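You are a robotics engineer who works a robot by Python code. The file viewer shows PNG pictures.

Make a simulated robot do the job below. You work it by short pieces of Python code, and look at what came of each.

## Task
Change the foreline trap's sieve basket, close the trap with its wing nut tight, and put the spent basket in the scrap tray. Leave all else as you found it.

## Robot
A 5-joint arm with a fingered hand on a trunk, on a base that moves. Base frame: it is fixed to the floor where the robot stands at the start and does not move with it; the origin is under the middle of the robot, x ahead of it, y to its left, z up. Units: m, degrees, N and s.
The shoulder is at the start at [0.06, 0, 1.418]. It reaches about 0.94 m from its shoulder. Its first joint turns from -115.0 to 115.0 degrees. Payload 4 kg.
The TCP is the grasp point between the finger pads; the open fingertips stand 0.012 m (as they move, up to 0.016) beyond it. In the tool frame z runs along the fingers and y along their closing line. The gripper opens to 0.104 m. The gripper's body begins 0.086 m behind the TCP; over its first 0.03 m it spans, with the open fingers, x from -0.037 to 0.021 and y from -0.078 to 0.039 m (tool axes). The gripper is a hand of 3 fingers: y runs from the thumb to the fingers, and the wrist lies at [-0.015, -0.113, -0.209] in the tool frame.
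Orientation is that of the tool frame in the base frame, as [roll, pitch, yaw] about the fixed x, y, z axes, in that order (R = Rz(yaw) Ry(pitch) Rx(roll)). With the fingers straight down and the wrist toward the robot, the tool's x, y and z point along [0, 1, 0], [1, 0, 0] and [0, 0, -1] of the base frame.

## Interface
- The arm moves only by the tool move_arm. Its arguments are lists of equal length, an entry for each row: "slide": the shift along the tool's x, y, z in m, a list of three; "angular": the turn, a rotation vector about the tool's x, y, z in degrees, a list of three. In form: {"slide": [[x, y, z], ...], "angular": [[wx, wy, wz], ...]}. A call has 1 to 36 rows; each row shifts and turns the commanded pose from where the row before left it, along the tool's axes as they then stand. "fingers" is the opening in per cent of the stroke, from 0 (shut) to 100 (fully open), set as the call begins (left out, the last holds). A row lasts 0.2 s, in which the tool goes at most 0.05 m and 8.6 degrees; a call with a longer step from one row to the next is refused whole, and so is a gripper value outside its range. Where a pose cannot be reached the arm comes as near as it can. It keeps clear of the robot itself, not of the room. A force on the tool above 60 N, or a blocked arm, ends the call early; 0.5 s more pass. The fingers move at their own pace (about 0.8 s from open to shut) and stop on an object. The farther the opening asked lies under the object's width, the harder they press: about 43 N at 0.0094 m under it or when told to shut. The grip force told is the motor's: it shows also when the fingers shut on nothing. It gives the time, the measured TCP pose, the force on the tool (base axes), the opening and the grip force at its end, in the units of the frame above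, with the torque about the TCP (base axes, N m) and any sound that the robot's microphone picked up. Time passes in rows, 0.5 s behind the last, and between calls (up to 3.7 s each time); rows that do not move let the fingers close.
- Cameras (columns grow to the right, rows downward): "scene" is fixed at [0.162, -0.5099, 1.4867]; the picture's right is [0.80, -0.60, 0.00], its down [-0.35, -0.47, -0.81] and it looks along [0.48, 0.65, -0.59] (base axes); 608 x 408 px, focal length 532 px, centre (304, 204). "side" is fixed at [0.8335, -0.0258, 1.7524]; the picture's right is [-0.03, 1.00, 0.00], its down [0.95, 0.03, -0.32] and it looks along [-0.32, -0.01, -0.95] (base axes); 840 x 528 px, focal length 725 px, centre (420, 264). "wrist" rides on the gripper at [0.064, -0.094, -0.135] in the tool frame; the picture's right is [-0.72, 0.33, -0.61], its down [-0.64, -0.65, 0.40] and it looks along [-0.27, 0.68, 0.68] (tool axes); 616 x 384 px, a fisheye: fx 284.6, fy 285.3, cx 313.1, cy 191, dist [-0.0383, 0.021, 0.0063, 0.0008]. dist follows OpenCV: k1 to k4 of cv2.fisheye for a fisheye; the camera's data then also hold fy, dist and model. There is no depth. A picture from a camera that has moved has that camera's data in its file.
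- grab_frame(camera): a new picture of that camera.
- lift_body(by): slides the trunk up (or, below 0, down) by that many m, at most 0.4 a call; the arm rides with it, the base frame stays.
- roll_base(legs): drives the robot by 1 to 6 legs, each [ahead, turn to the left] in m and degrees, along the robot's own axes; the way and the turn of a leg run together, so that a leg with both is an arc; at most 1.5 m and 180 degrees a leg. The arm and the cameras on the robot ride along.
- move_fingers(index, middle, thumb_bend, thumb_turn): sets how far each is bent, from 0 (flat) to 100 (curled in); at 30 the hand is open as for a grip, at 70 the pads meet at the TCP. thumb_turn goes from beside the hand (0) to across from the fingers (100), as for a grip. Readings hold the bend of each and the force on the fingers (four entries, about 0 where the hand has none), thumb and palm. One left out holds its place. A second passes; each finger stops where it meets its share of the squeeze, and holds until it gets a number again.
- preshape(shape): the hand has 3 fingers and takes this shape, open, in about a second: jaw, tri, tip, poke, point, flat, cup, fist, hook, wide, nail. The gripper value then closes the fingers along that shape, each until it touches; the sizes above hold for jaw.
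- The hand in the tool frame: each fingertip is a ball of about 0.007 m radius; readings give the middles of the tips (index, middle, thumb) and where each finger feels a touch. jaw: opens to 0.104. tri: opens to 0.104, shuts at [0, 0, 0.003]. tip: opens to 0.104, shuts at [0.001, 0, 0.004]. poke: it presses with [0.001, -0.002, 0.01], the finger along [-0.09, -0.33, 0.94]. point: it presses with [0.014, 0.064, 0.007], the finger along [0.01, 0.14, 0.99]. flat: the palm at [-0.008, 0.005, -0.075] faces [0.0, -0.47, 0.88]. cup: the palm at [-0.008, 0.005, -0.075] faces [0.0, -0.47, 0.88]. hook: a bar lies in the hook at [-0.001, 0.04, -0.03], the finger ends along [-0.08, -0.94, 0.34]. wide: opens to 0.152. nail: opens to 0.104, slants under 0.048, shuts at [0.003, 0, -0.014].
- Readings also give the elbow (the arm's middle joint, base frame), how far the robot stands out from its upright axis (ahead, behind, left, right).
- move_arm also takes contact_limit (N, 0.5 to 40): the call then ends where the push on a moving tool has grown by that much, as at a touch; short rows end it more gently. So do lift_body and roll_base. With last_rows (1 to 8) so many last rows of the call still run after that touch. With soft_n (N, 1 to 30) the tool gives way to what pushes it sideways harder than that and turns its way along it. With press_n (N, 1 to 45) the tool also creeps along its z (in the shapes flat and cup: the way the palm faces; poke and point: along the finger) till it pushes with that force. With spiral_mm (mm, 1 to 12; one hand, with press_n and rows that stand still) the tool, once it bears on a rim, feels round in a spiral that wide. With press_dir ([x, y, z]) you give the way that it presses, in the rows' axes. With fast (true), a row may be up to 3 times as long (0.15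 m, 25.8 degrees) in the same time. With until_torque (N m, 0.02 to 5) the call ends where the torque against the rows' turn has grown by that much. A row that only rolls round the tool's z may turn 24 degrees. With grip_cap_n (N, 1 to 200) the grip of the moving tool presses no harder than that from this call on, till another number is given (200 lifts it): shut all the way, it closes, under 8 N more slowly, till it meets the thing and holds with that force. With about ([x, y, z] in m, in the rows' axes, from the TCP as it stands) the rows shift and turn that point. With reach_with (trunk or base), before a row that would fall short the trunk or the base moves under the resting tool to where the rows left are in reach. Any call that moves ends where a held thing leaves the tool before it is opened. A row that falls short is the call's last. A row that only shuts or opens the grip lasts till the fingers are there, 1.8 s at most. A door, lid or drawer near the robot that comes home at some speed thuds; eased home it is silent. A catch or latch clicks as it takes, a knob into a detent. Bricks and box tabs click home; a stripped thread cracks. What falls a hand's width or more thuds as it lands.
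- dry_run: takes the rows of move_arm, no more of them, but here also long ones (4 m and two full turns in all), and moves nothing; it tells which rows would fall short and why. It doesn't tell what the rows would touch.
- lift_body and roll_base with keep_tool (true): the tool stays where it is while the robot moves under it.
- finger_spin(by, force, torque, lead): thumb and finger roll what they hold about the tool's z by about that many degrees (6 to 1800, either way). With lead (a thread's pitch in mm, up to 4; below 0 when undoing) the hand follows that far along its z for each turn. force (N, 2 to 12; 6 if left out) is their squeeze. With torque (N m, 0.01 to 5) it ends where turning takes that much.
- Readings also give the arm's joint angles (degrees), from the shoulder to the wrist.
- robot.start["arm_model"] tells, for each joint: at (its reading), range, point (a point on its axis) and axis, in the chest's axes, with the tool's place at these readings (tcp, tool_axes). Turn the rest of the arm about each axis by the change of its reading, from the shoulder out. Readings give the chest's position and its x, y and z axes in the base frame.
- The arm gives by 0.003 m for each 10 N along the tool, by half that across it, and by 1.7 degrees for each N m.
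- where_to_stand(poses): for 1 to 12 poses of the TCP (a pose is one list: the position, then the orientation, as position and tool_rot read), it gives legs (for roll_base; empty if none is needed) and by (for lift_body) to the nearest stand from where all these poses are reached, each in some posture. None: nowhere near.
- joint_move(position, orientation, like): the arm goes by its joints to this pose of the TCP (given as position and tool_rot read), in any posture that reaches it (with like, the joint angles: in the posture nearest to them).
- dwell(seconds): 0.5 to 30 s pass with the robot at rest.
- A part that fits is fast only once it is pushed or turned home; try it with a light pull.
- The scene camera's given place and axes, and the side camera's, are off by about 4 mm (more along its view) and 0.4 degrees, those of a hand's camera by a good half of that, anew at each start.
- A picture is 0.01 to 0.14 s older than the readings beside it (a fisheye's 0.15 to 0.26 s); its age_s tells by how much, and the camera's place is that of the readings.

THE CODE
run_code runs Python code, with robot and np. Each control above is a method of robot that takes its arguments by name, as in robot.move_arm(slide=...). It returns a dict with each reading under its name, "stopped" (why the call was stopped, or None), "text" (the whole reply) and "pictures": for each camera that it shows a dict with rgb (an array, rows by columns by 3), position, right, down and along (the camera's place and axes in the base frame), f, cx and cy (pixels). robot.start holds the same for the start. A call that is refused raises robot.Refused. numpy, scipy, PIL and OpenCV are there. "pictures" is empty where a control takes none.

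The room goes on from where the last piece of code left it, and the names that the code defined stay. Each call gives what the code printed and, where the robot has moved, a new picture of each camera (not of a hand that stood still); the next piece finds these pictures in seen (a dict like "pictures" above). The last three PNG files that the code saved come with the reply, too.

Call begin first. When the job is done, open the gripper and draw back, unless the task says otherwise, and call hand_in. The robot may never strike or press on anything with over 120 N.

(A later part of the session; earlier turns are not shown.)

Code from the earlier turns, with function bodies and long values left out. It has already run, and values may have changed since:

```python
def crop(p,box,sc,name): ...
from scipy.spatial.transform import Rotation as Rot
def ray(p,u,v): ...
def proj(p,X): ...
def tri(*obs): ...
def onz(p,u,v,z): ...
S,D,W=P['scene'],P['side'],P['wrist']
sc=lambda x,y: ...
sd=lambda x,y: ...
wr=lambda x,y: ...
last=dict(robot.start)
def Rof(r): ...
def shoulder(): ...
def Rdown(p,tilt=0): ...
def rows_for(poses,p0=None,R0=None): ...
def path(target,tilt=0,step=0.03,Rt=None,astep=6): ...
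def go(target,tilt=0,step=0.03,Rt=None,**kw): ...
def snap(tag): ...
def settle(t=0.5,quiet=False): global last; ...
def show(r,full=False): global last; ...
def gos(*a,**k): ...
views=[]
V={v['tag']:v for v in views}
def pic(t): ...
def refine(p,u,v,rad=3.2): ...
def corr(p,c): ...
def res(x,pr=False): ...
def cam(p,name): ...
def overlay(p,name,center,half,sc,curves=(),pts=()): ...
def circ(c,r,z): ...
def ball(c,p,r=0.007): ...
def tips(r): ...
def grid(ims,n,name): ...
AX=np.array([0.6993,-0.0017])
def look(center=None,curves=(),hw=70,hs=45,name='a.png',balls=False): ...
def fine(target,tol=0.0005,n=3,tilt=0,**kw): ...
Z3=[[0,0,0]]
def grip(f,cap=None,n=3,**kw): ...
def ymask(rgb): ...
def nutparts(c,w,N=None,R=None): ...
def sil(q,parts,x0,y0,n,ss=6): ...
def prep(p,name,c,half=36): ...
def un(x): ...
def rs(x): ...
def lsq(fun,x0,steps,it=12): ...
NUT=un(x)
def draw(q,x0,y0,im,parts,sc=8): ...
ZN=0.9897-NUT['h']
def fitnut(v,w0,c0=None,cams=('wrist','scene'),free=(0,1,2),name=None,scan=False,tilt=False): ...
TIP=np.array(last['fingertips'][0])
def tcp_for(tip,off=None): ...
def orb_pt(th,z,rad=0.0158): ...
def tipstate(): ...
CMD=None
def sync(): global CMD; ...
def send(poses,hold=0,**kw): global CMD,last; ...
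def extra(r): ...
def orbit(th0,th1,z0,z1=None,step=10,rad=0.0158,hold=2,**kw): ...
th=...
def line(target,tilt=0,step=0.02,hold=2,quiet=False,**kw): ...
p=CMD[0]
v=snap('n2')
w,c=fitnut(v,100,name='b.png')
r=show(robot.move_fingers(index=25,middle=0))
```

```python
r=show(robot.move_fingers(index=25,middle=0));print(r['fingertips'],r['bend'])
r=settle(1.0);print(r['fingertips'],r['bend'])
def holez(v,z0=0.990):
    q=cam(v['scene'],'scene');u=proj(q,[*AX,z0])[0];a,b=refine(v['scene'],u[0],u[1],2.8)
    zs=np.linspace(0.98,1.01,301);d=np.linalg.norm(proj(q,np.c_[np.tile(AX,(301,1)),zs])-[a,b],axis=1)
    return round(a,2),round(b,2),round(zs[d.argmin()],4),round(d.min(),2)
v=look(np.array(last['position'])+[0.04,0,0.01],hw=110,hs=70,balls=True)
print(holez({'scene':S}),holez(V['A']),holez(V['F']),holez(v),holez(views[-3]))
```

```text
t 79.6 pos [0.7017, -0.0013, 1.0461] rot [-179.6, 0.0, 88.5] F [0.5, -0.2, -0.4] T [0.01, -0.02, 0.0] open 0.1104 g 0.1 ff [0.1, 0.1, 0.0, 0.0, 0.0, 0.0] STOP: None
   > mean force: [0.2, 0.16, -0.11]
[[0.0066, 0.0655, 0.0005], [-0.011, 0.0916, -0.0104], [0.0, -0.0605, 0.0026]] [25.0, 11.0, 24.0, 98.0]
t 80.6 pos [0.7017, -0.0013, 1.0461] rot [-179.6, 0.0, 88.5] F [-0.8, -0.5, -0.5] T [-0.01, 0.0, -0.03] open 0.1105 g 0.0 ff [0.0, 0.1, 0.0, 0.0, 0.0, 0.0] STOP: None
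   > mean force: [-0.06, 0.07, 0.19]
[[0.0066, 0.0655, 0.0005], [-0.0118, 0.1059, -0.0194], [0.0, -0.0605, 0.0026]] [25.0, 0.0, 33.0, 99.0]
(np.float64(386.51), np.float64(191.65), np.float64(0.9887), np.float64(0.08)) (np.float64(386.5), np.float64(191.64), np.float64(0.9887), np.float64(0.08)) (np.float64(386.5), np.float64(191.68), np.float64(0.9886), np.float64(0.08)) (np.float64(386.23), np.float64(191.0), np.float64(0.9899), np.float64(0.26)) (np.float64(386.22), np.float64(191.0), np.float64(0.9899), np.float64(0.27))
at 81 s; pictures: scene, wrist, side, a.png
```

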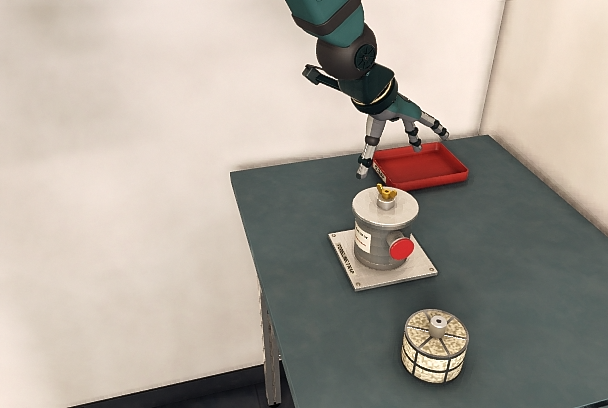

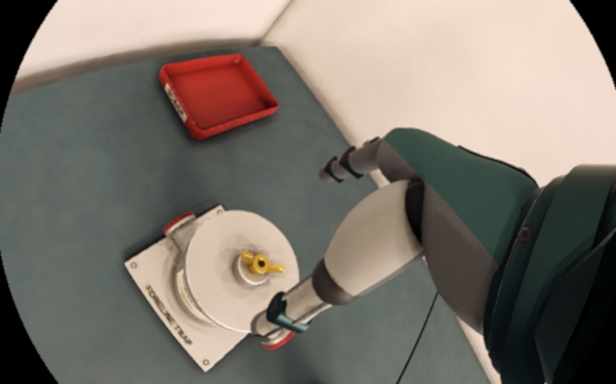

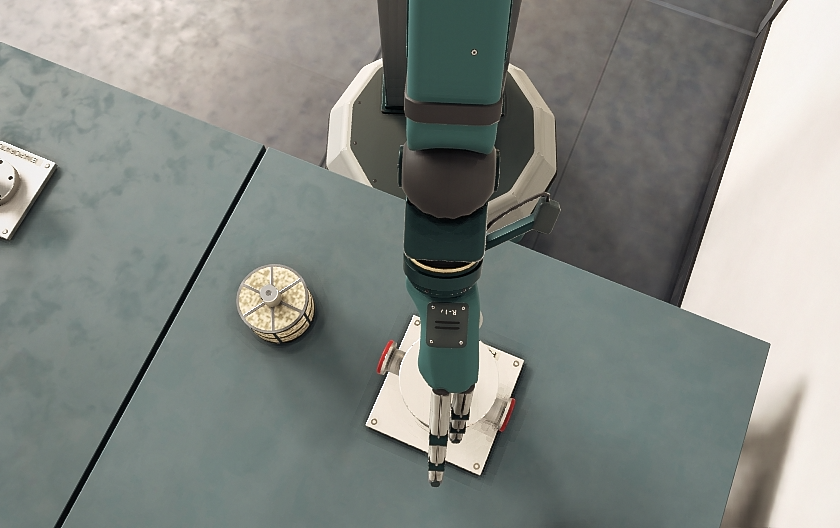

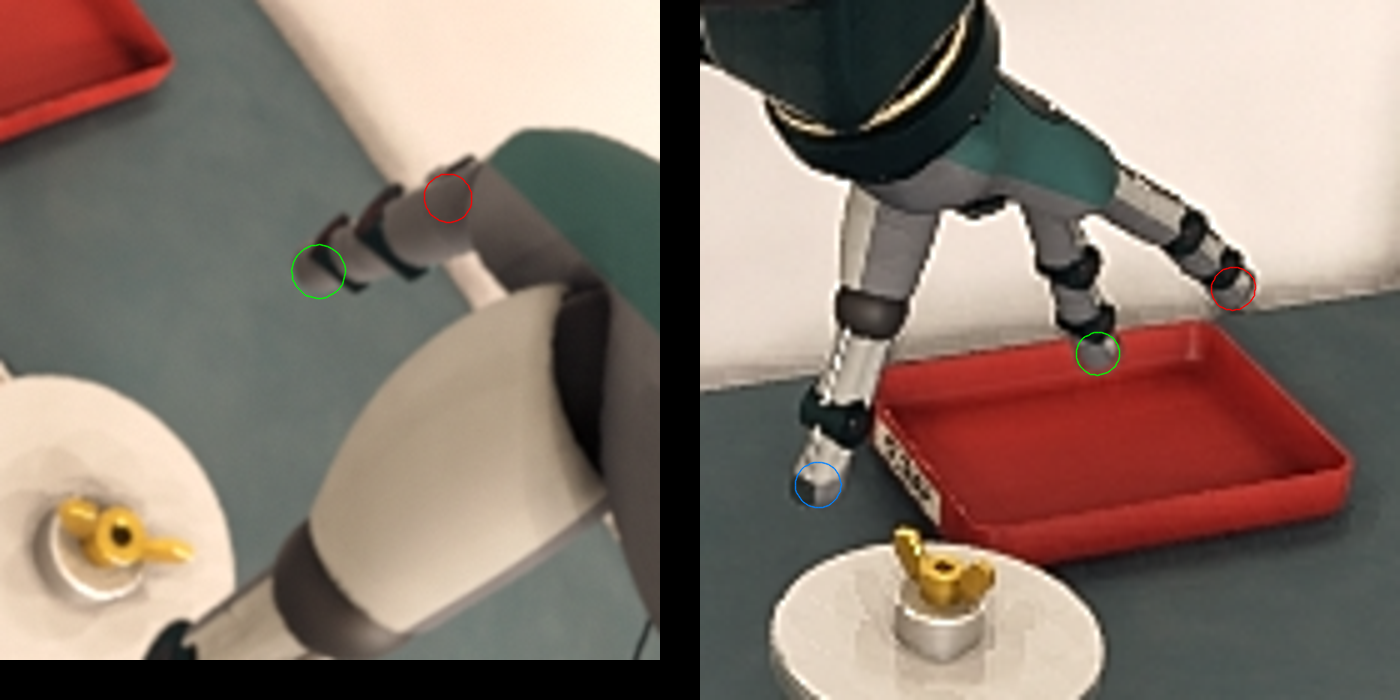

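```python
r=show(robot.preshape(shape='jaw'))
CO=np.array([0.064,-0.094,-0.135])+0
bore=[]
line([0.76,-0.06,1.04])
for dx,dy in ((0,0),(-0.03,0),(-0.055,0),(0,-0.035),(0,0.03)):
    p=tcp_for([AX[0]+dx,AX[1]+dy,1.012+0.135],CO)
    line(p,quiet=True);settle(quiet=True);v=snap('bore');bore.append(v)
    d=cam(v['wrist'],'wrist')['position']-[*AX,0.99];print(last['position'],d,np.degrees(np.arctan2(np.hypot(*d[:2]),d[2])))
ims=[]
for v in bore+[V['A']]:
    im=overlay(v['wrist'],'wrist',[*AX,0.9905],16,13).astype(float)/255
    ims.append((255*im**0.55).astype(np.uint8))
grid(ims,3,'a.png')
```

```text
t 81.5 pos [0.7017, -0.0013, 1.0461] rot [-179.6, 0.0, 88.5] F [-0.2, 0.1, 0.4] T [-0.01, -0.01, -0.02] open 0.097 g 0.1 ff [0.0, 0.1, 0.1, 0.1, 0.0, 0.0] STOP: None
t 83.4 pos [0.7609, -0.0603, 1.0393] rot [-179.6, 0.1, 83.8] F [0.2, 0.2, 0.0] T [0.0, 0.01, -0.01] open 0.0968 g 0.1 ff [0.0, 0.0, 0.0, 0.0, 0.0, 0.0] STOP: None
   > mean force: [0.3, -0.23, 0.25]
[0.7851, -0.0783, 1.0102] [-0.0026 -0.0018  0.1612] 1.1157413760222168
[0.7544, -0.0786, 1.0108] [-0.0337 -0.0008  0.1606] 11.838342723591474
[0.73, -0.0784, 1.0102] [-0.0573  0.0004  0.1609] 19.587986658525743
[0.7811, -0.1168, 1.0107] [-0.0019 -0.0356  0.1625] 12.370909525288463
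[0.788, -0.0413, 1.0103] [-0.003   0.0309  0.1611] 10.902787304962581
at 103 s; pictures: scene, wrist, side, a.png
```

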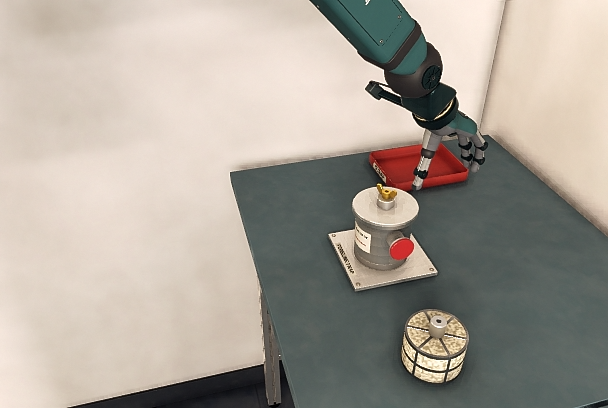

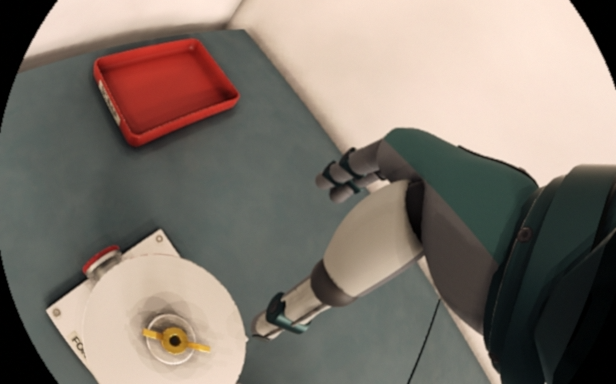

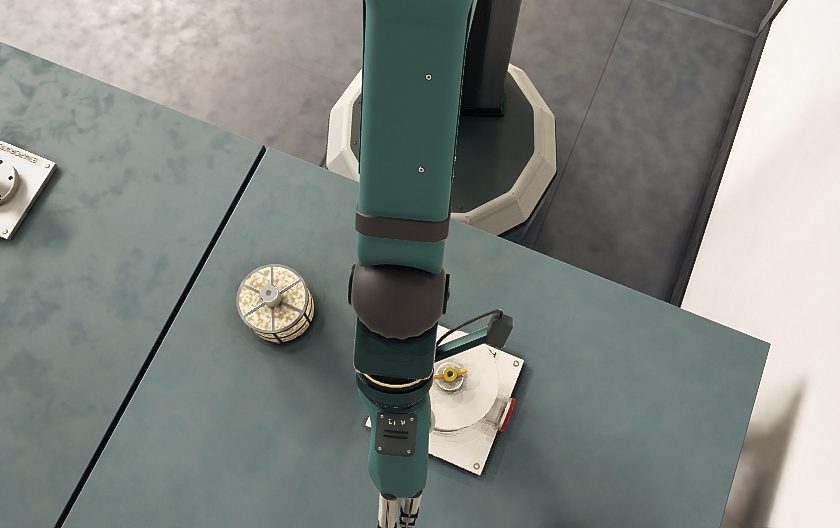

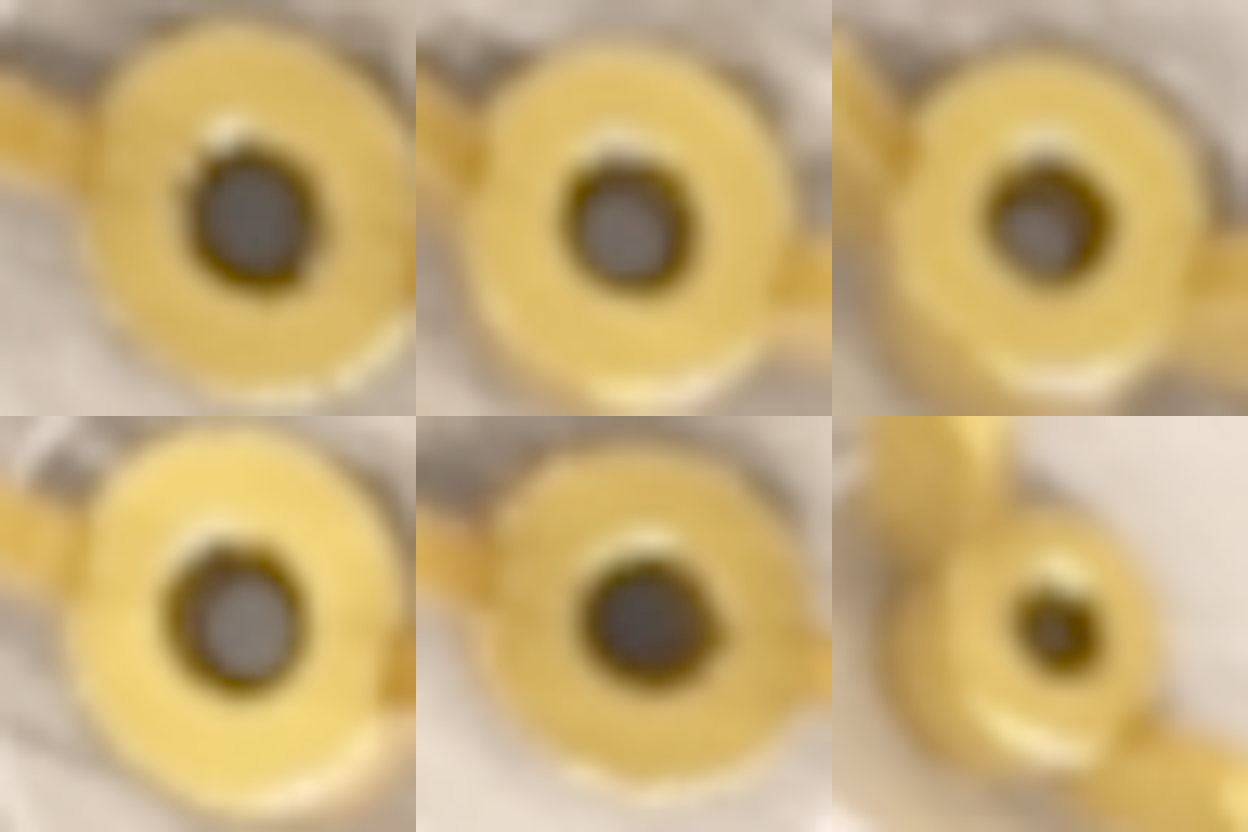

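```python
line([0.70,-0.01,1.045])
def pointer():
    global TIP
    robot.move_fingers(index=25,middle=0);r=settle(0.7,quiet=True);TIP=np.array(r['fingertips'][0]);print(r['fingertips'],r['bend'])
pointer()
def place(target,tol=0.0006,n=2,tilt=0,**kw):
    # go there, then take out what the reading says is left
    global CMD
    r=line(target,tilt=tilt,quiet=True,hold=3,**kw)
    for i in range(n):
        if r['stopped']: break
        e=np.array(target)-r['position']
        if np.abs(e).max()<tol: break
        sync();r=line(target,tilt=tilt,quiet=True,hold=3,**kw)
    return show(r)
p=orb_pt(220,0.992);place([p[0],p[1],1.015]);line(p,step=0.008,contact_limit=3);print(tipstate())
th=220
for t1 in (250,280,310,340,370,400,422):
    r=orbit(th,t1,0.992,step=7.5,hold=3,contact_limit=12);th=t1
    if r['stopped'] or (t1>280 and r['finger forces'][0]<1): break
orbit(th,th-12,0.992)
p=CMD[0];line([p[0],p[1],1.03],step=0.01)
v=look([*AX,0.985],hw=45,hs=29);w,c=fitnut(v,90,name='b.png');print(holez(v))
```

```text
t 106.8 pos [0.7009, -0.0097, 1.0449] rot [-179.7, -0.1, 87.7] F [0.1, -0.3, 0.2] T [-0.01, 0.01, -0.01] open 0.0968 g 0.2 ff [0.1, 0.1, 0.1, 0.0, 0.0, 0.0] STOP: None
   > mean force: [-0.13, -0.16, 0.13]
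[[0.0067, 0.0657, -0.0013], [-0.0109, 0.1071, -0.0206], [-0.0005, -0.0605, 0.0016]] [26.0, 0.0, 33.0, 99.0]
t 112.4 pos [0.6213, -0.0151, 1.0153] rot [179.8, 0.2, 87.2] F [-0.3, 0.2, 0.4] T [-0.02, 0.01, 0.03] open 0.1108 g 0.1 ff [0.1, 0.0, 0.1, 0.0, 0.1, 0.1] STOP: None
   > mean force: [-0.14, -0.11, -0.02]
t 113.9 pos [0.6218, -0.0157, 0.9921] rot [179.8, 0.3, 87.2] F [-0.2, 0.6, 0.6] T [-0.04, -0.01, 0.01] open 0.1108 g 0.0 ff [0.0, 0.0, 0.0, 0.0, 0.0, 0.0] STOP: None
   > mean force: [-0.23, 0.45, 0.0]
(np.float64(-137.7151566159879), np.float64(0.015619825184436083), np.float64(0.9935942259566166))
cmd 250 tip th 247.7 r 0.0162 z 0.9940 F [ 0.08 -0.02 -0.13] Mz 0.001 ff 0.0 tip [0.0067, 0.0657, -0.0013] []
cmd 280 tip th 288.1 r 0.0161 z 0.9915 F [-2.33 -0.66 -0.98] Mz -0.039 ff 2.2 tip [0.0073, 0.0681, -0.0012] ['touch: [[0.0106, 0.0743, 0.0014], -, -]']
cmd 310 tip th 314.6 r 0.0214 z 0.9933 F [-1.01 -1.65  0.06] Mz -0.040 ff 1.9 tip [0.0057, 0.0708, -0.0032] ['touch: [[0.0108, 0.0711, -0.0044], -, -]']
cmd 340 tip th 338.5 r 0.0207 z 0.9954 F [-0.8  -2.16 -0.33] Mz -0.048 ff 2.0 tip [0.0057, 0.0708, -0.0032] ['touch: [[0.0093, 0.0691, -0.0054], -, -]']
cmd 10 tip th 1.1 r 0.0239 z 0.9946 F [-0.09 -2.14  0.34] Mz -0.051 ff 1.9 tip [0.0054, 0.073, -0.0041] ['touch: [[0.0103, 0.0689, -0.005], -, -]']
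cmd 40 tip th 17.3 r 0.0221 z 0.9969 F [ 1.48 -1.63  0.44] Mz -0.044 ff 2.1 tip [0.0055, 0.0734, -0.0047] ['touch: [[0.009, 0.071, -0.0052], -, -]']
cmd 62 tip th 31.9 r 0.0222 z 0.9990 F [ 1.54 -1.75  0.64] Mz -0.051 ff 2.2 tip [0.0066, 0.075, -0.0055] ['touch: [[0.0084, 0.0711, -0.004], -, -]']
cmd 50 tip th 23.9 r 0.0218 z 0.9978 F [ 0.41 -0.64  0.79] Mz -0.016 ff 0.6 tip [0.0056, 0.0755, -0.0061] ['touch: [[0.0082, 0.0699, -0.0051], -, -]']
t 127.7 pos [0.6436, 0.005, 1.0305] rot [179.8, 0.1, 89.2] F [0.9, -0.1, 1.0] T [0.01, -0.02, 0.02] open 0.1206 g 0.1 ff [0.0, 0.0, 0.1, 0.0, 0.0, 0.0] STOP: None
   > mean force: [0.15, -0.47, 0.35]
nut w 47.7 base [ 0.7001 -0.0003  0.9776] cost 35.4 
(np.float64(385.9), np.float64(190.21), np.float64(0.9914), np.float64(0.66))
at 128 s; pictures: scene, wrist, side, a.png, b.png
```

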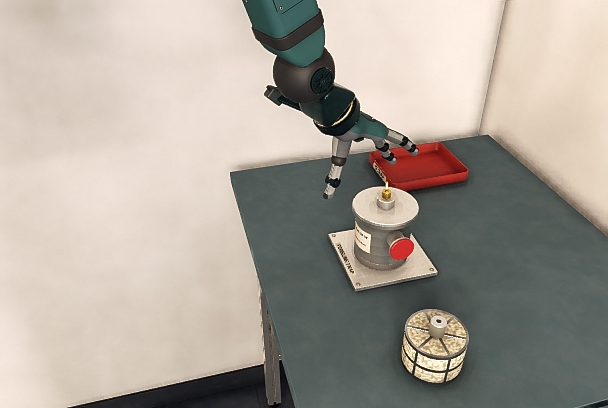

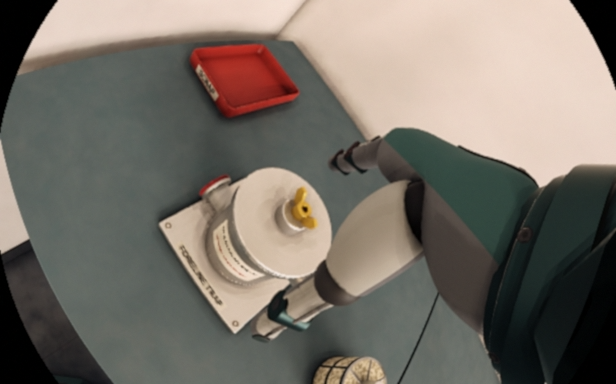

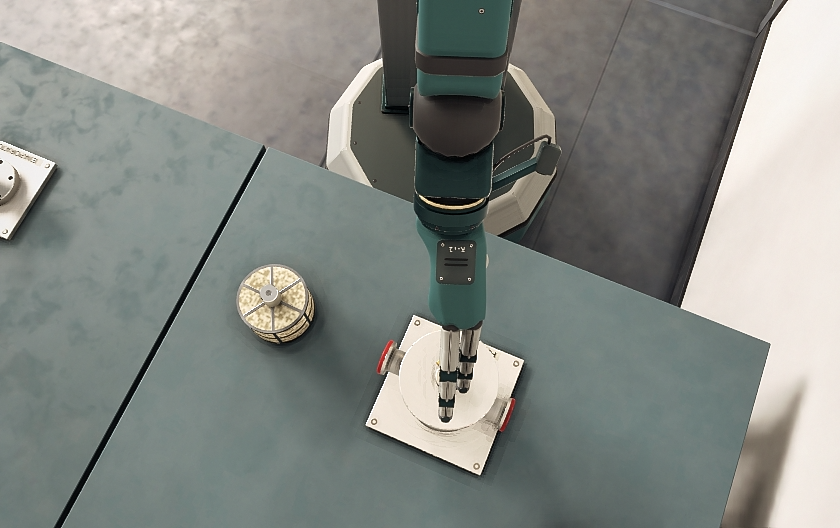

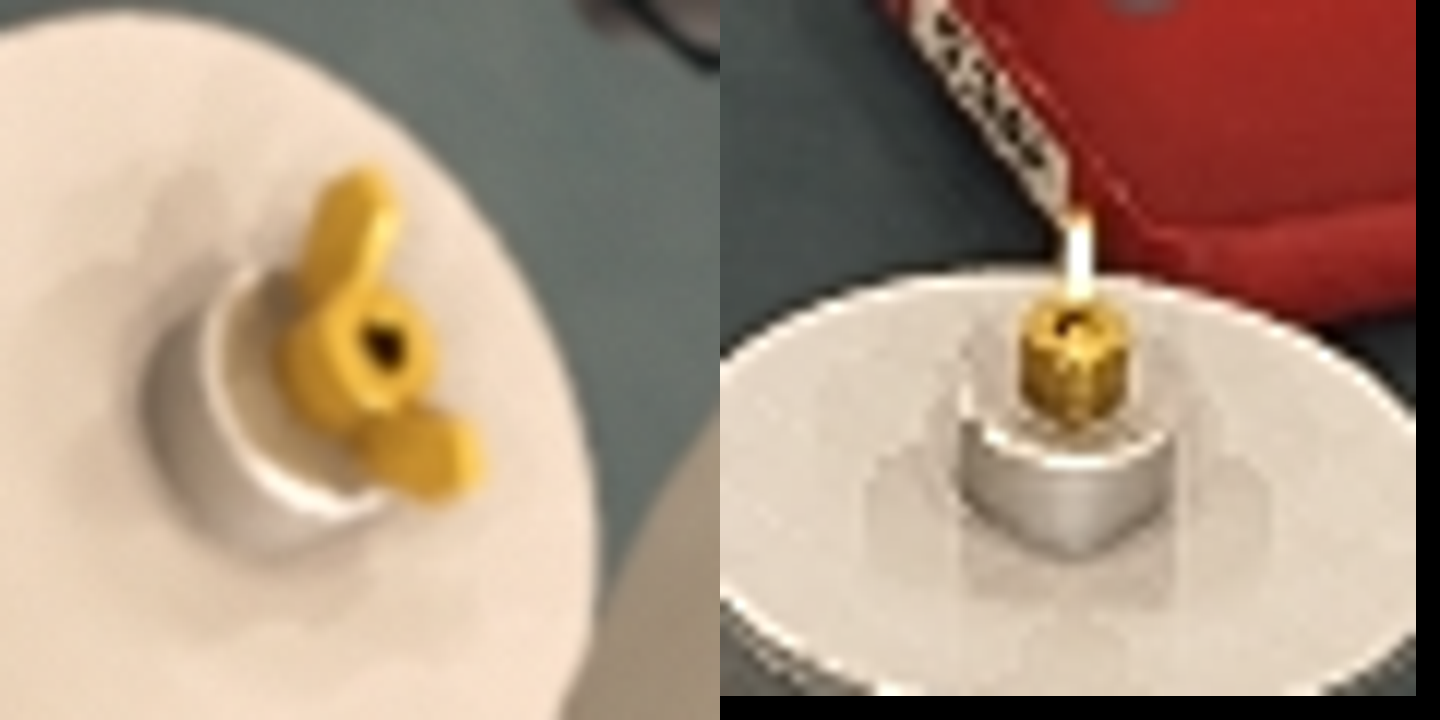

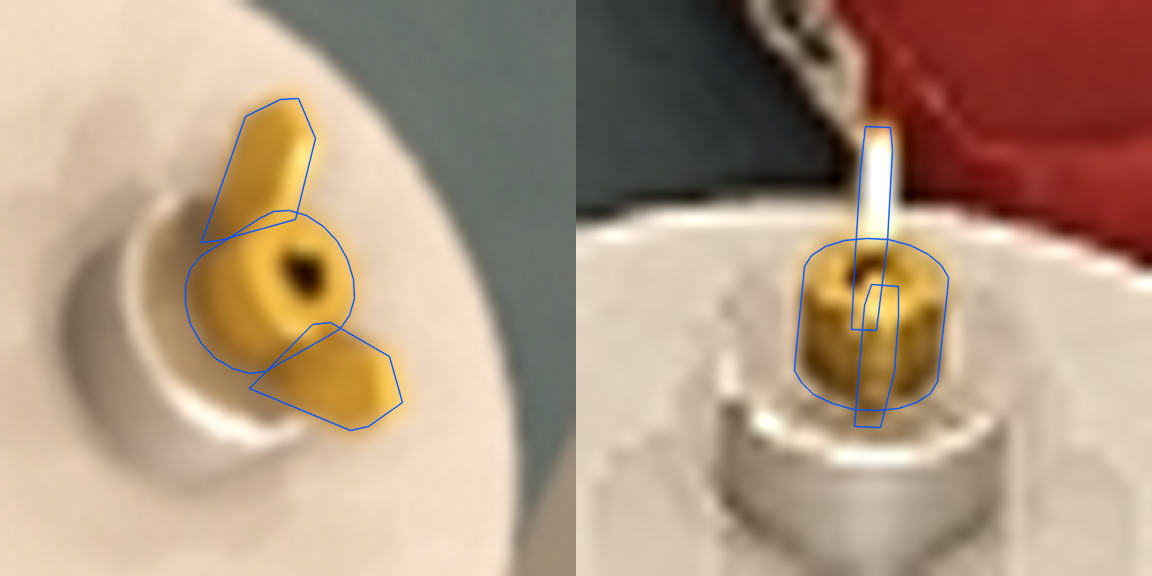

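```python
line([0.66,0.0,1.04],quiet=True)
robot.preshape(shape='tip');grip(72,cap=200,n=5);settle(quiet=True);TIP=np.array(last['fingertips'][0]);print(TIP)
WN=407.7
def push_to(w_from,w_to,z,sgn=1,off=33,lim=12,chunk=30,stopfree=True):
    th=w_from-sgn*(off+35)
    p=orb_pt(th,z);place([p[0],p[1],z+0.026]);line(p,step=0.008,contact_limit=3,quiet=True);print('start',np.round(tipstate(),4),last['stopped'])
    end=w_to-sgn*off;n=int(np.ceil(abs(end-th)/chunk));ths=np.linspace(th,end,n+1)[1:]
    for t1 in ths:
        r=orbit(th,t1,z,step=7.5,hold=2,contact_limit=lim);th=t1
        if r['stopped']: break
        if stopfree and sgn*(t1-(w_from-sgn*off))>20 and r['finger forces'][0]<0.8: print('FREE?');break
    orbit(th,th-sgn*15,z)
    p=CMD[0];line([p[0],p[1],z+0.035],step=0.01,quiet=True)
push_to(WN,630,0.9925)
line([0.69,-0.01,1.04],quiet=True)
v=look([*AX,0.985],hw=45,hs=29);w,c=fitnut(v,90,name='b.png');print(holez(v))
```

```text
t 131.3 pos [0.6593, -0.0006, 1.0392] rot [179.8, 0.1, 88.8] F [-0.2, -0.5, -0.2] T [0.0, 0.03, -0.01] open 0.0746 g 0.0 ff [0.0, 0.1, 0.1, 0.0, 0.0, 0.0] STOP: None
   > mean force: [0.11, -0.02, -0.26]
   tips [[0.0, 0.0434, 0.0037], [-0.0093, -0.0042, -0.0468], [0.0, -0.0453, 0.0032]] [41.0, 93.0, 42.0, 99.0]
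[0.     0.0434 0.0037]
t 134.7 pos [0.6708, -0.0069, 1.0203] rot [180.0, 0.1, 88.1] F [0.2, -0.1, -0.5] T [0.0, -0.01, -0.02] open 0.0746 g 0.1 ff [0.0, 0.0, 0.1, 0.0, 0.0, 0.0] STOP: None
   > mean force: [0.36, -0.2, 0.31]
start [-22.2346   0.0141   0.9944] None
cmd 8 tip th 5.8 r 0.0159 z 0.9942 F [ 0.   -0.04  0.27] Mz -0.001 ff 0.1 tip [0.0, 0.0434, 0.0037] []
cmd 37 tip th 29.7 r 0.0147 z 0.9954 F [ 1.3  -1.97 -0.26] Mz -0.035 ff 2.7 tip [-0.0002, 0.0442, 0.0028] ['touch: [[0.0035, 0.0418, 0.002], -, -]']
cmd 65 tip th 58.2 r 0.0148 z 0.9941 F [ 2.69 -1.61  0.07] Mz -0.046 ff 2.9 tip [-0.0003, 0.0443, 0.0038] ['touch: [[0.0007, 0.0391, 0.0037], -, -]']
cmd 94 tip th 89.3 r 0.0156 z 0.9961 F [ 3.42  0.3  -0.33] Mz -0.053 ff 2.8 tip [-0.0003, 0.0443, 0.0038] ['touch: [[-0.0019, 0.0398, 0.0042], -, -]']
cmd 123 tip th 111.7 r 0.0181 z 0.9949 F [2.29 1.67 0.69] Mz -0.050 ff 2.8 tip [0.0006, 0.0453, 0.0039] ['touch: [[-0.004, 0.042, 0.0045], -, -]']
cmd 151 tip th 146.6 r 0.0178 z 0.9920 F [0.8  2.48 0.21] Mz -0.045 ff 2.5 tip [-0.0005, 0.0433, 0.0046] ['touch: [[-0.006, 0.042, 0.004], -, -]']
cmd 180 tip th 168.1 r 0.0159 z 0.9945 F [ 0.27  4.04 -0.55] Mz -0.064 ff 3.6 tip [0.0004, 0.0447, 0.0039] ['touch: [[-0.0049, 0.0511, 0.0041], -, -]']
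cmd 208 tip th 209.9 r 0.0170 z 0.9957 F [-1.24  1.77 -0.42] Mz -0.037 ff 2.2 tip [-0.0012, 0.0434, 0.0035] ['touch: [[-0.006, 0.0498, 0.0034], -, -]']
cmd 237 tip th 232.3 r 0.0146 z 0.9953 F [-3.01  1.25  0.88] Mz -0.046 ff 2.6 tip [0.0006, 0.0444, 0.0039] ['touch: [[0.002, 0.0512, 0.0025], -, -]']
cmd 222 tip th 229.0 r 0.0146 z 0.9941 F [-0.99  0.29  0.22] Mz -0.014 ff 0.0 tip [-0.0004, 0.0457, 0.0041] []
nut w 84.6 base [ 0.6996 -0.002   0.9797] cost 46.1 
(np.float64(386.28), np.float64(190.68), np.float64(0.9906), np.float64(0.24))
at 155 s; pictures: scene, wrist, side, a.png, b.png
```

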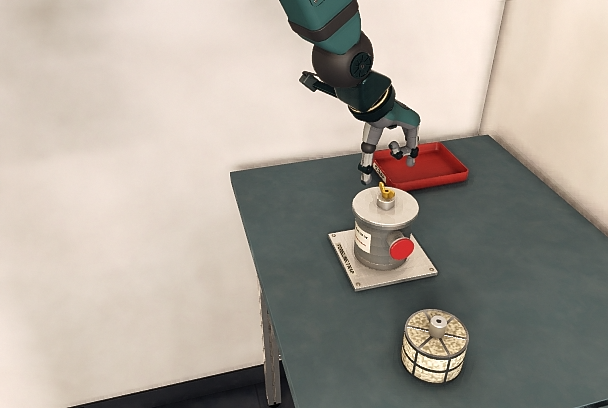

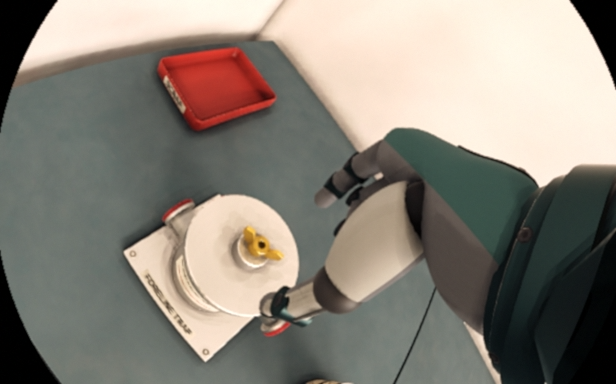

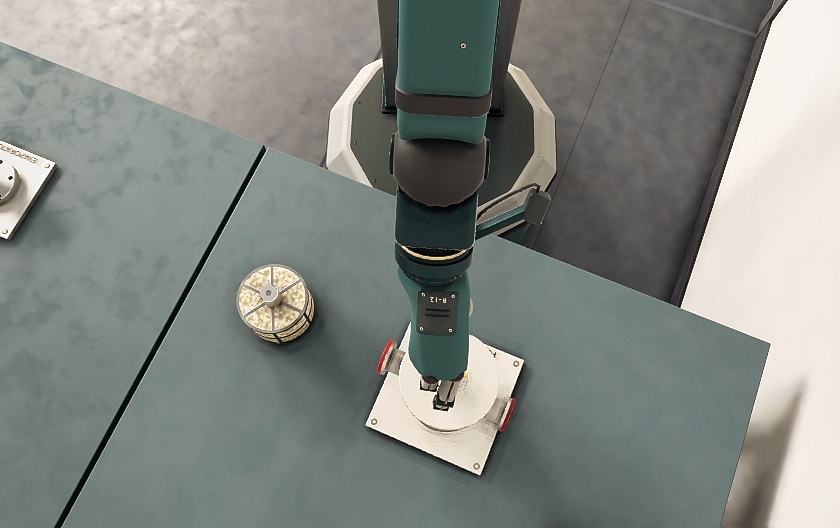

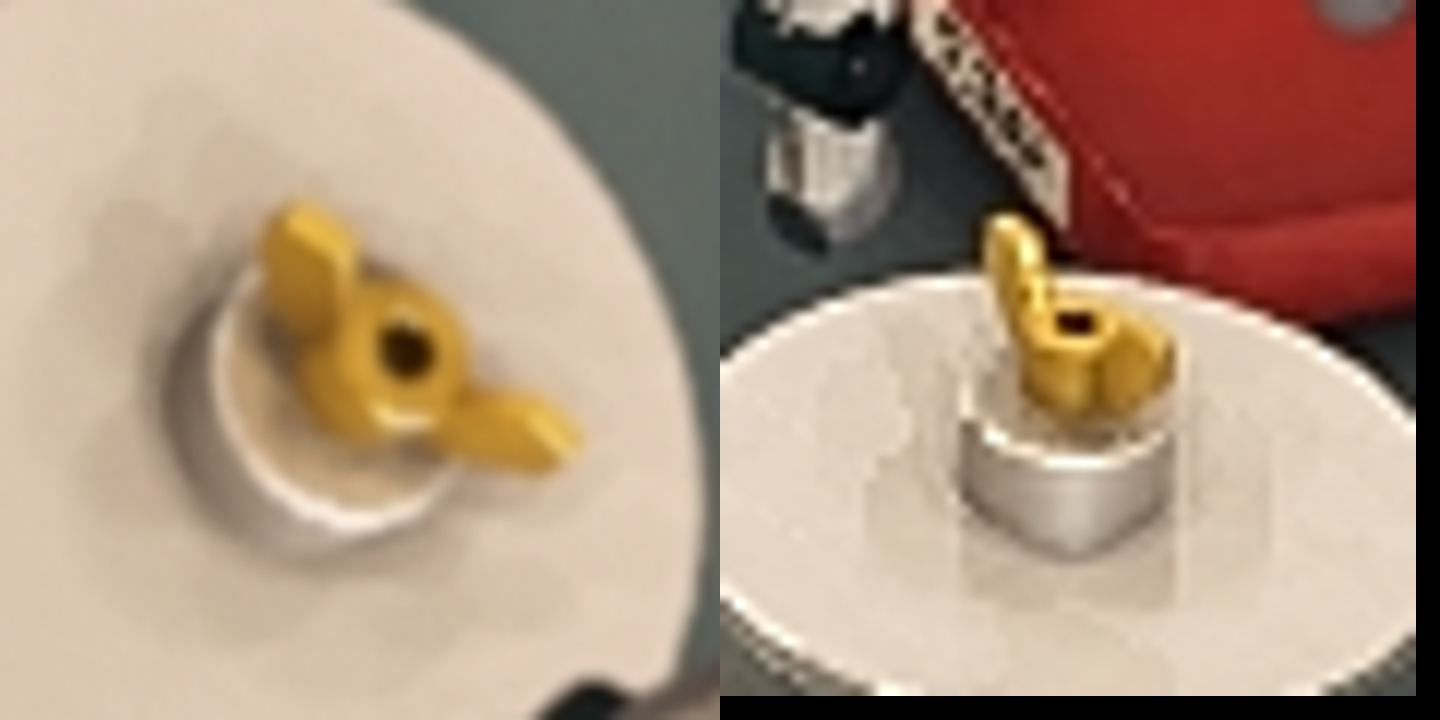

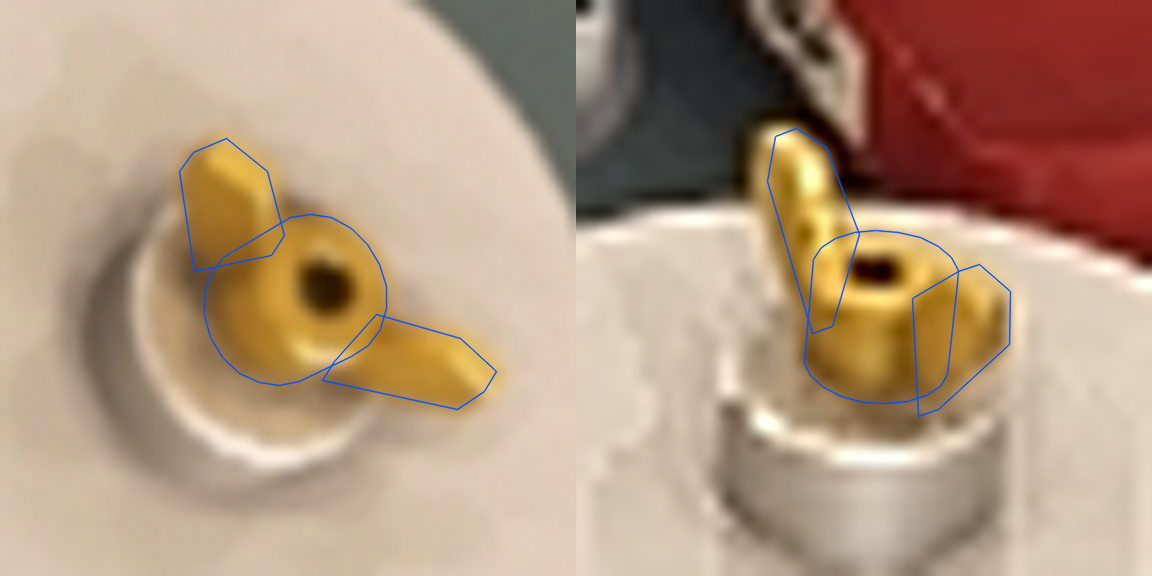

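```python
PX=np.array([0.7003,-0.0019])
def pulltest(zc,cap=10):
    line([*PX,1.02],fingers=35,quiet=True);place([*PX,zc+0.012]);place([*PX,zc],step=0.005,contact_limit=4)
    grip(0,cap=cap,n=6);print(extra(last))
    r=line([*CMD[0][:2],CMD[0][2]+0.004],step=0.001,hold=3,contact_limit=5);print(r['fingertips'])
    return r
pulltest(0.9915)
v=look([*AX,0.985],hw=45,hs=29)
```

```text
t 158.7 pos [0.6998, -0.0022, 1.0035] rot [-179.9, -0.1, 88.4] F [0.0, 0.2, -0.4] T [0.03, 0.01, 0.0] open 0.0346 g 0.0 ff [0.0, 0.0, 0.0, 0.0, 0.0, 0.0] STOP: None
   > mean force: [-0.32, -0.02, -0.05]
t 162.1 pos [0.6997, -0.0001, 0.9905] rot [180.0, 0.1, 88.7] F [0.0, 0.2, -0.4] T [0.02, 0.02, 0.03] open 0.0346 g 0.1 ff [0.0, 0.0, 0.0, 0.0, 0.0, 0.0] STOP: None
   > mean force: [0.52, -0.1, -0.37]
t 164.9 pos [0.7007, -0.0023, 0.9911] rot [179.9, 0.1, 88.7] F [2.9, -2.0, 0.6] T [0.0, -0.06, 0.0] open 0.0077 g 10.0 ff [12.2, 0.0, 0.1, 0.0, 8.3, 0.0] STOP: None
   > mean force: [1.98, -0.8, 0.12]
   > touch: [[0.0017, 0.007, 0.0055], -, [0.0025, -0.0083, 0.003]]
   tips [[0.0012, 0.011, 0.0048], [-0.009, -0.0027, -0.0584], [-0.0002, -0.0134, 0.0016]] [65.0, 100.0, 66.0, 100.0]
['touch: [[0.0017, 0.007, 0.0055], -, [0.0025, -0.0083, 0.003]]']
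t 166.4 pos [0.7011, -0.0043, 0.9915] rot [180.0, 0.1, 88.6] F [2.4, -1.8, -2.4] T [-0.03, -0.02, -0.06] open 0.008 g 9.2 ff [10.0, 0.0, 0.0, 0.0, 7.2, 0.0] STOP: stopped in row 5: the force on the tool changed by as much as was asked; the commanded pose now lies on the row's line, as far along as the tool got
   > touch: [[0.0038, 0.0079, 0.0048], -, [0.0017, -0.0076, 0.0012]]
   > stopped in row 5: the force on the tool changed by as much as was asked; the commanded pose now lies on the row's line, as far along as the tool got
[[0.0012, 0.011, 0.0048], [-0.0092, -0.0029, -0.0591], [0.0006, -0.0125, 0.002]]
at 166 s; pictures: scene, wrist, side, a.png
```

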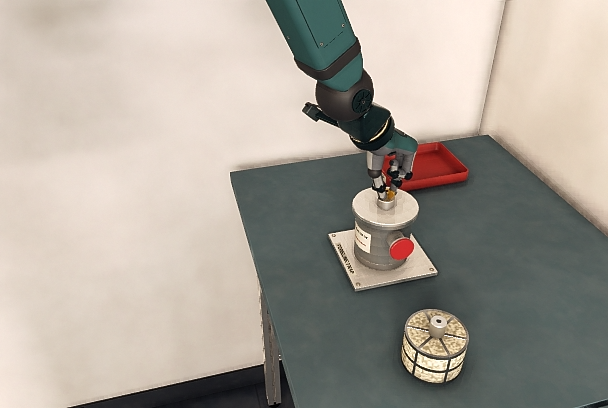

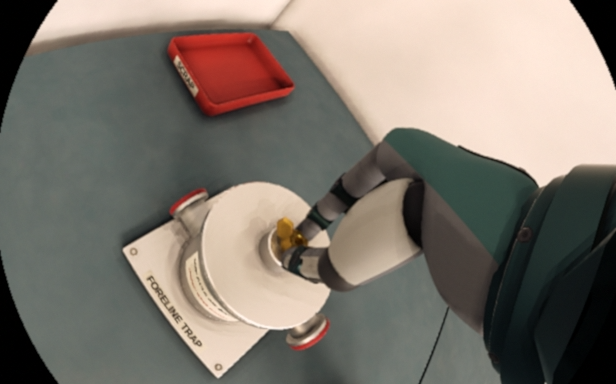

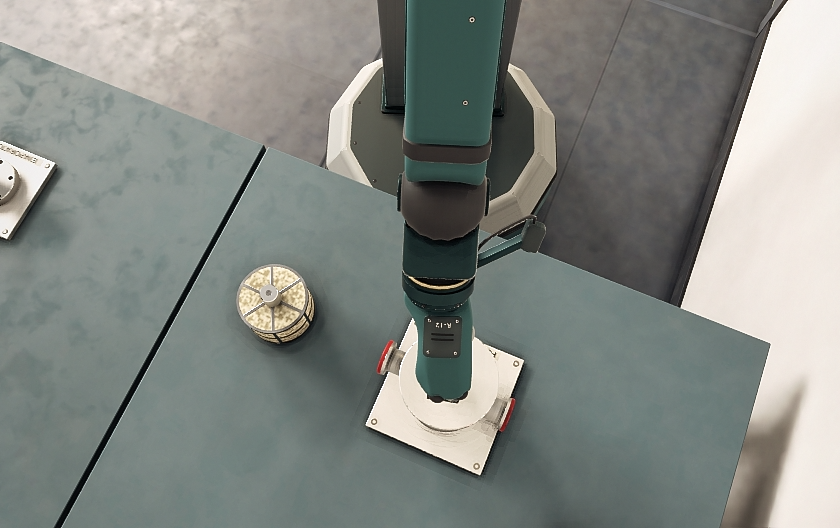

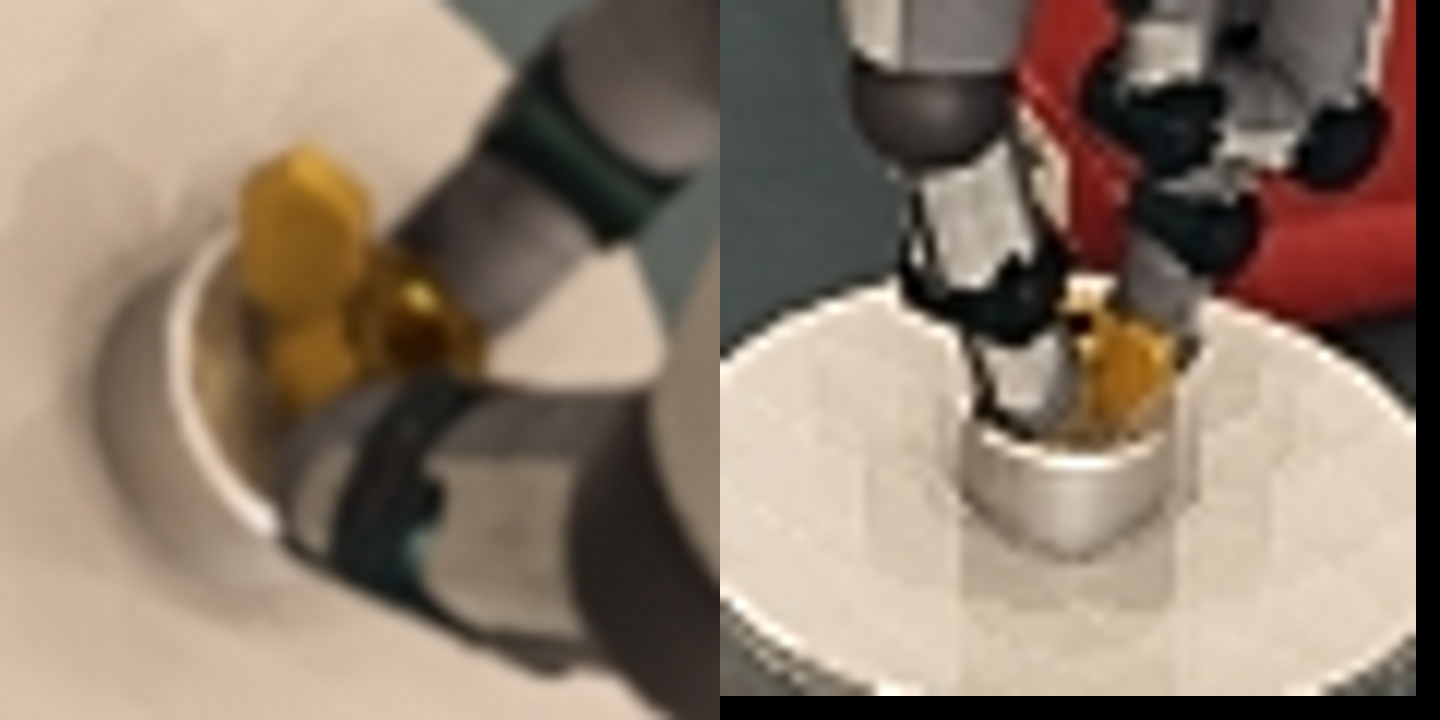

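```python
grip(40,n=3);sync();line([*CMD[0][:2],1.03],step=0.01,quiet=True)
grip(72,cap=200,n=4);settle(quiet=True);TIP=np.array(last['fingertips'][0]);sync()
def push_to(w_from,w_to,z,sgn=1,off=33,lim=12,chunk=30,stopfree=True):
    th=w_from-sgn*(off+35)
    p=orb_pt(th,z);line([p[0],p[1],p[2]+0.022],quiet=True);line(p,step=0.008,contact_limit=3,quiet=True);print('start',np.round(tipstate(),4),last['stopped'])
    if last['stopped']: return
    end=w_to-sgn*off;n=int(np.ceil(abs(end-th)/chunk));ths=np.linspace(th,end,n+1)[1:]
    for t1 in ths:
        r=orbit(th,t1,z,step=7.5,hold=2,contact_limit=lim);th=t1
        if r['stopped']: break
        if stopfree and sgn*(t1-(w_from-sgn*off))>20 and r['finger forces'][0]<0.8: print('FREE?');break
    orbit(th,th-sgn*20,z)
    p=CMD[0];line([p[0],p[1],z+0.035],step=0.01,quiet=True)
push_to(625,995,0.993)
line([0.69,-0.01,1.04],quiet=True)
v=look([*AX,0.985],hw=45,hs=29);w,c=fitnut(v,90,name='b.png',scan=True);print(holez(v,0.991))
```

```text
t 167.9 pos [0.699, -0.0031, 0.9916] rot [180.0, 0.1, 88.7] F [0.2, 0.4, -0.7] T [0.0, 0.02, 0.0] open 0.0432 g 0.0 ff [0.0, 0.1, 0.1, 0.1, 0.0, 0.1] STOP: None
   > mean force: [0.88, -0.48, -0.52]
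   tips [[-0.0002, 0.0279, 0.0035], [-0.0087, -0.0039, -0.048], [0.0014, -0.0292, 0.0033]] [54.0, 93.0, 52.0, 100.0]
t 171.0 pos [0.6991, -0.0019, 1.0326] rot [179.8, 0.0, 88.4] F [-0.4, 1.2, -0.2] T [-0.05, 0.01, 0.02] open 0.0719 g 0.0 ff [0.1, 0.1, 0.0, 0.0, 0.1, 0.0] STOP: None
   > mean force: [-0.12, 0.23, -0.01]
   tips [[0.0002, 0.0449, 0.004], [-0.0087, -0.0039, -0.048], [0.0012, -0.0454, 0.003]] [41.0, 93.0, 43.0, 99.0]
start [-156.9594    0.0182    0.9911] None
cmd 226 tip th 219.4 r 0.0164 z 0.9911 F [-0.32  0.19 -0.25] Mz -0.006 ff 0.1 tip [0.0002, 0.0449, 0.004] []
cmd 255 tip th 249.4 r 0.0167 z 0.9921 F [-2.32  0.73  0.07] Mz -0.041 ff 2.5 tip [-0.0003, 0.0438, 0.0038] ['touch: [[0.003, 0.051, 0.0001], -, -]']
cmd 284 tip th 286.7 r 0.0158 z 0.9926 F [-2.18 -0.51 -0.06] Mz -0.035 ff 2.0 tip [0.0005, 0.0452, 0.0029] ['touch: [[0.0052, 0.0514, -0.002], -, -]']
cmd 313 tip th 307.1 r 0.0181 z 0.9922 F [-2.53 -1.65  0.03] Mz -0.055 ff 2.3 tip [-0.0005, 0.0457, 0.0039] ['touch: [[0.006, 0.0484, -0.002], -, -]']
cmd 342 tip th 328.1 r 0.0170 z 0.9909 F [-1.06 -2.29  0.71] Mz -0.043 ff 2.5 tip [-0.0005, 0.0457, 0.0039] ['touch: [[0.0052, 0.0471, -0.0037], -, -]']
cmd 11 tip th 2.4 r 0.0154 z 0.9899 F [ 0.15 -2.88  0.29] Mz -0.044 ff 2.9 tip [-0.0005, 0.0457, 0.0039] ['touch: [[0.0045, 0.0432, -0.0022], -, -]']
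cmd 40 tip th 26.9 r 0.0150 z 0.9906 F [ 1.65 -2.86 -0.08] Mz -0.049 ff 3.1 tip [-0.0005, 0.0457, 0.0039] ['touch: [[0.0028, 0.0412, 0.0033], -, -]']
cmd 68 tip th 57.5 r 0.0128 z 0.9898 F [ 3.5  -1.33 -0.48] Mz -0.047 ff 3.7 tip [-0.0005, 0.0457, 0.0039] ['touch: [[-0.0016, 0.0412, 0.0043], -, -]']
cmd 97 tip th 93.5 r 0.0163 z 0.9890 F [2.84 0.73 0.55] Mz -0.047 ff 2.8 tip [0.0001, 0.0447, 0.0055] ['touch: [[-0.0023, 0.0393, 0.0048], -, -]']
cmd 126 tip th 131.0 r 0.0181 z 0.9902 F [ 2.15  1.94 -0.1 ] Mz -0.053 ff 2.4 tip [0.0, 0.0429, 0.0037] ['touch: [[-0.0051, 0.0419, 0.0044], -, -]']
cmd 155 tip th 143.8 r 0.0162 z 0.9924 F [ 0.82  2.23 -0.59] Mz -0.037 ff 2.0 tip [0.0002, 0.0443, 0.0044] ['touch: [[-0.0053, 0.0445, 0.0034], -, -]']
cmd 184 tip th 177.3 r 0.0165 z 0.9924 F [-0.33  3.24  0.76] Mz -0.053 ff 3.0 tip [0.0002, 0.0443, 0.0044] ['touch: [[-0.0046, 0.0509, 0.0026], -, -]']
cmd 213 tip th 209.8 r 0.0199 z 0.9915 F [-1.58  1.11 -0.19] Mz -0.035 ff 1.9 tip [-0.001, 0.0439, 0.0038] ['touch: [[-0.0056, 0.0498, 0.0028], -, -]']
cmd 242 tip th 231.7 r 0.0144 z 0.9907 F [-2.65  1.11  0.29] Mz -0.040 ff 2.7 tip [0.0003, 0.0444, 0.0042] ['touch: [[0.0002, 0.0526, -0.0048], -, -]']
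cmd 222 tip th 221.4 r 0.0167 z 0.9884 F [0.19 0.22 0.3 ] Mz -0.001 ff 0.0 tip [0.0003, 0.0444, 0.0042] []
nut w 89.4 base [ 0.7015 -0.0014  0.9808] cost 61.4 
(np.float64(386.3), np.float64(190.02), np.float64(0.9919), np.float64(0.28))
at 200 s; pictures: scene, wrist, side, a.png, b.png
```

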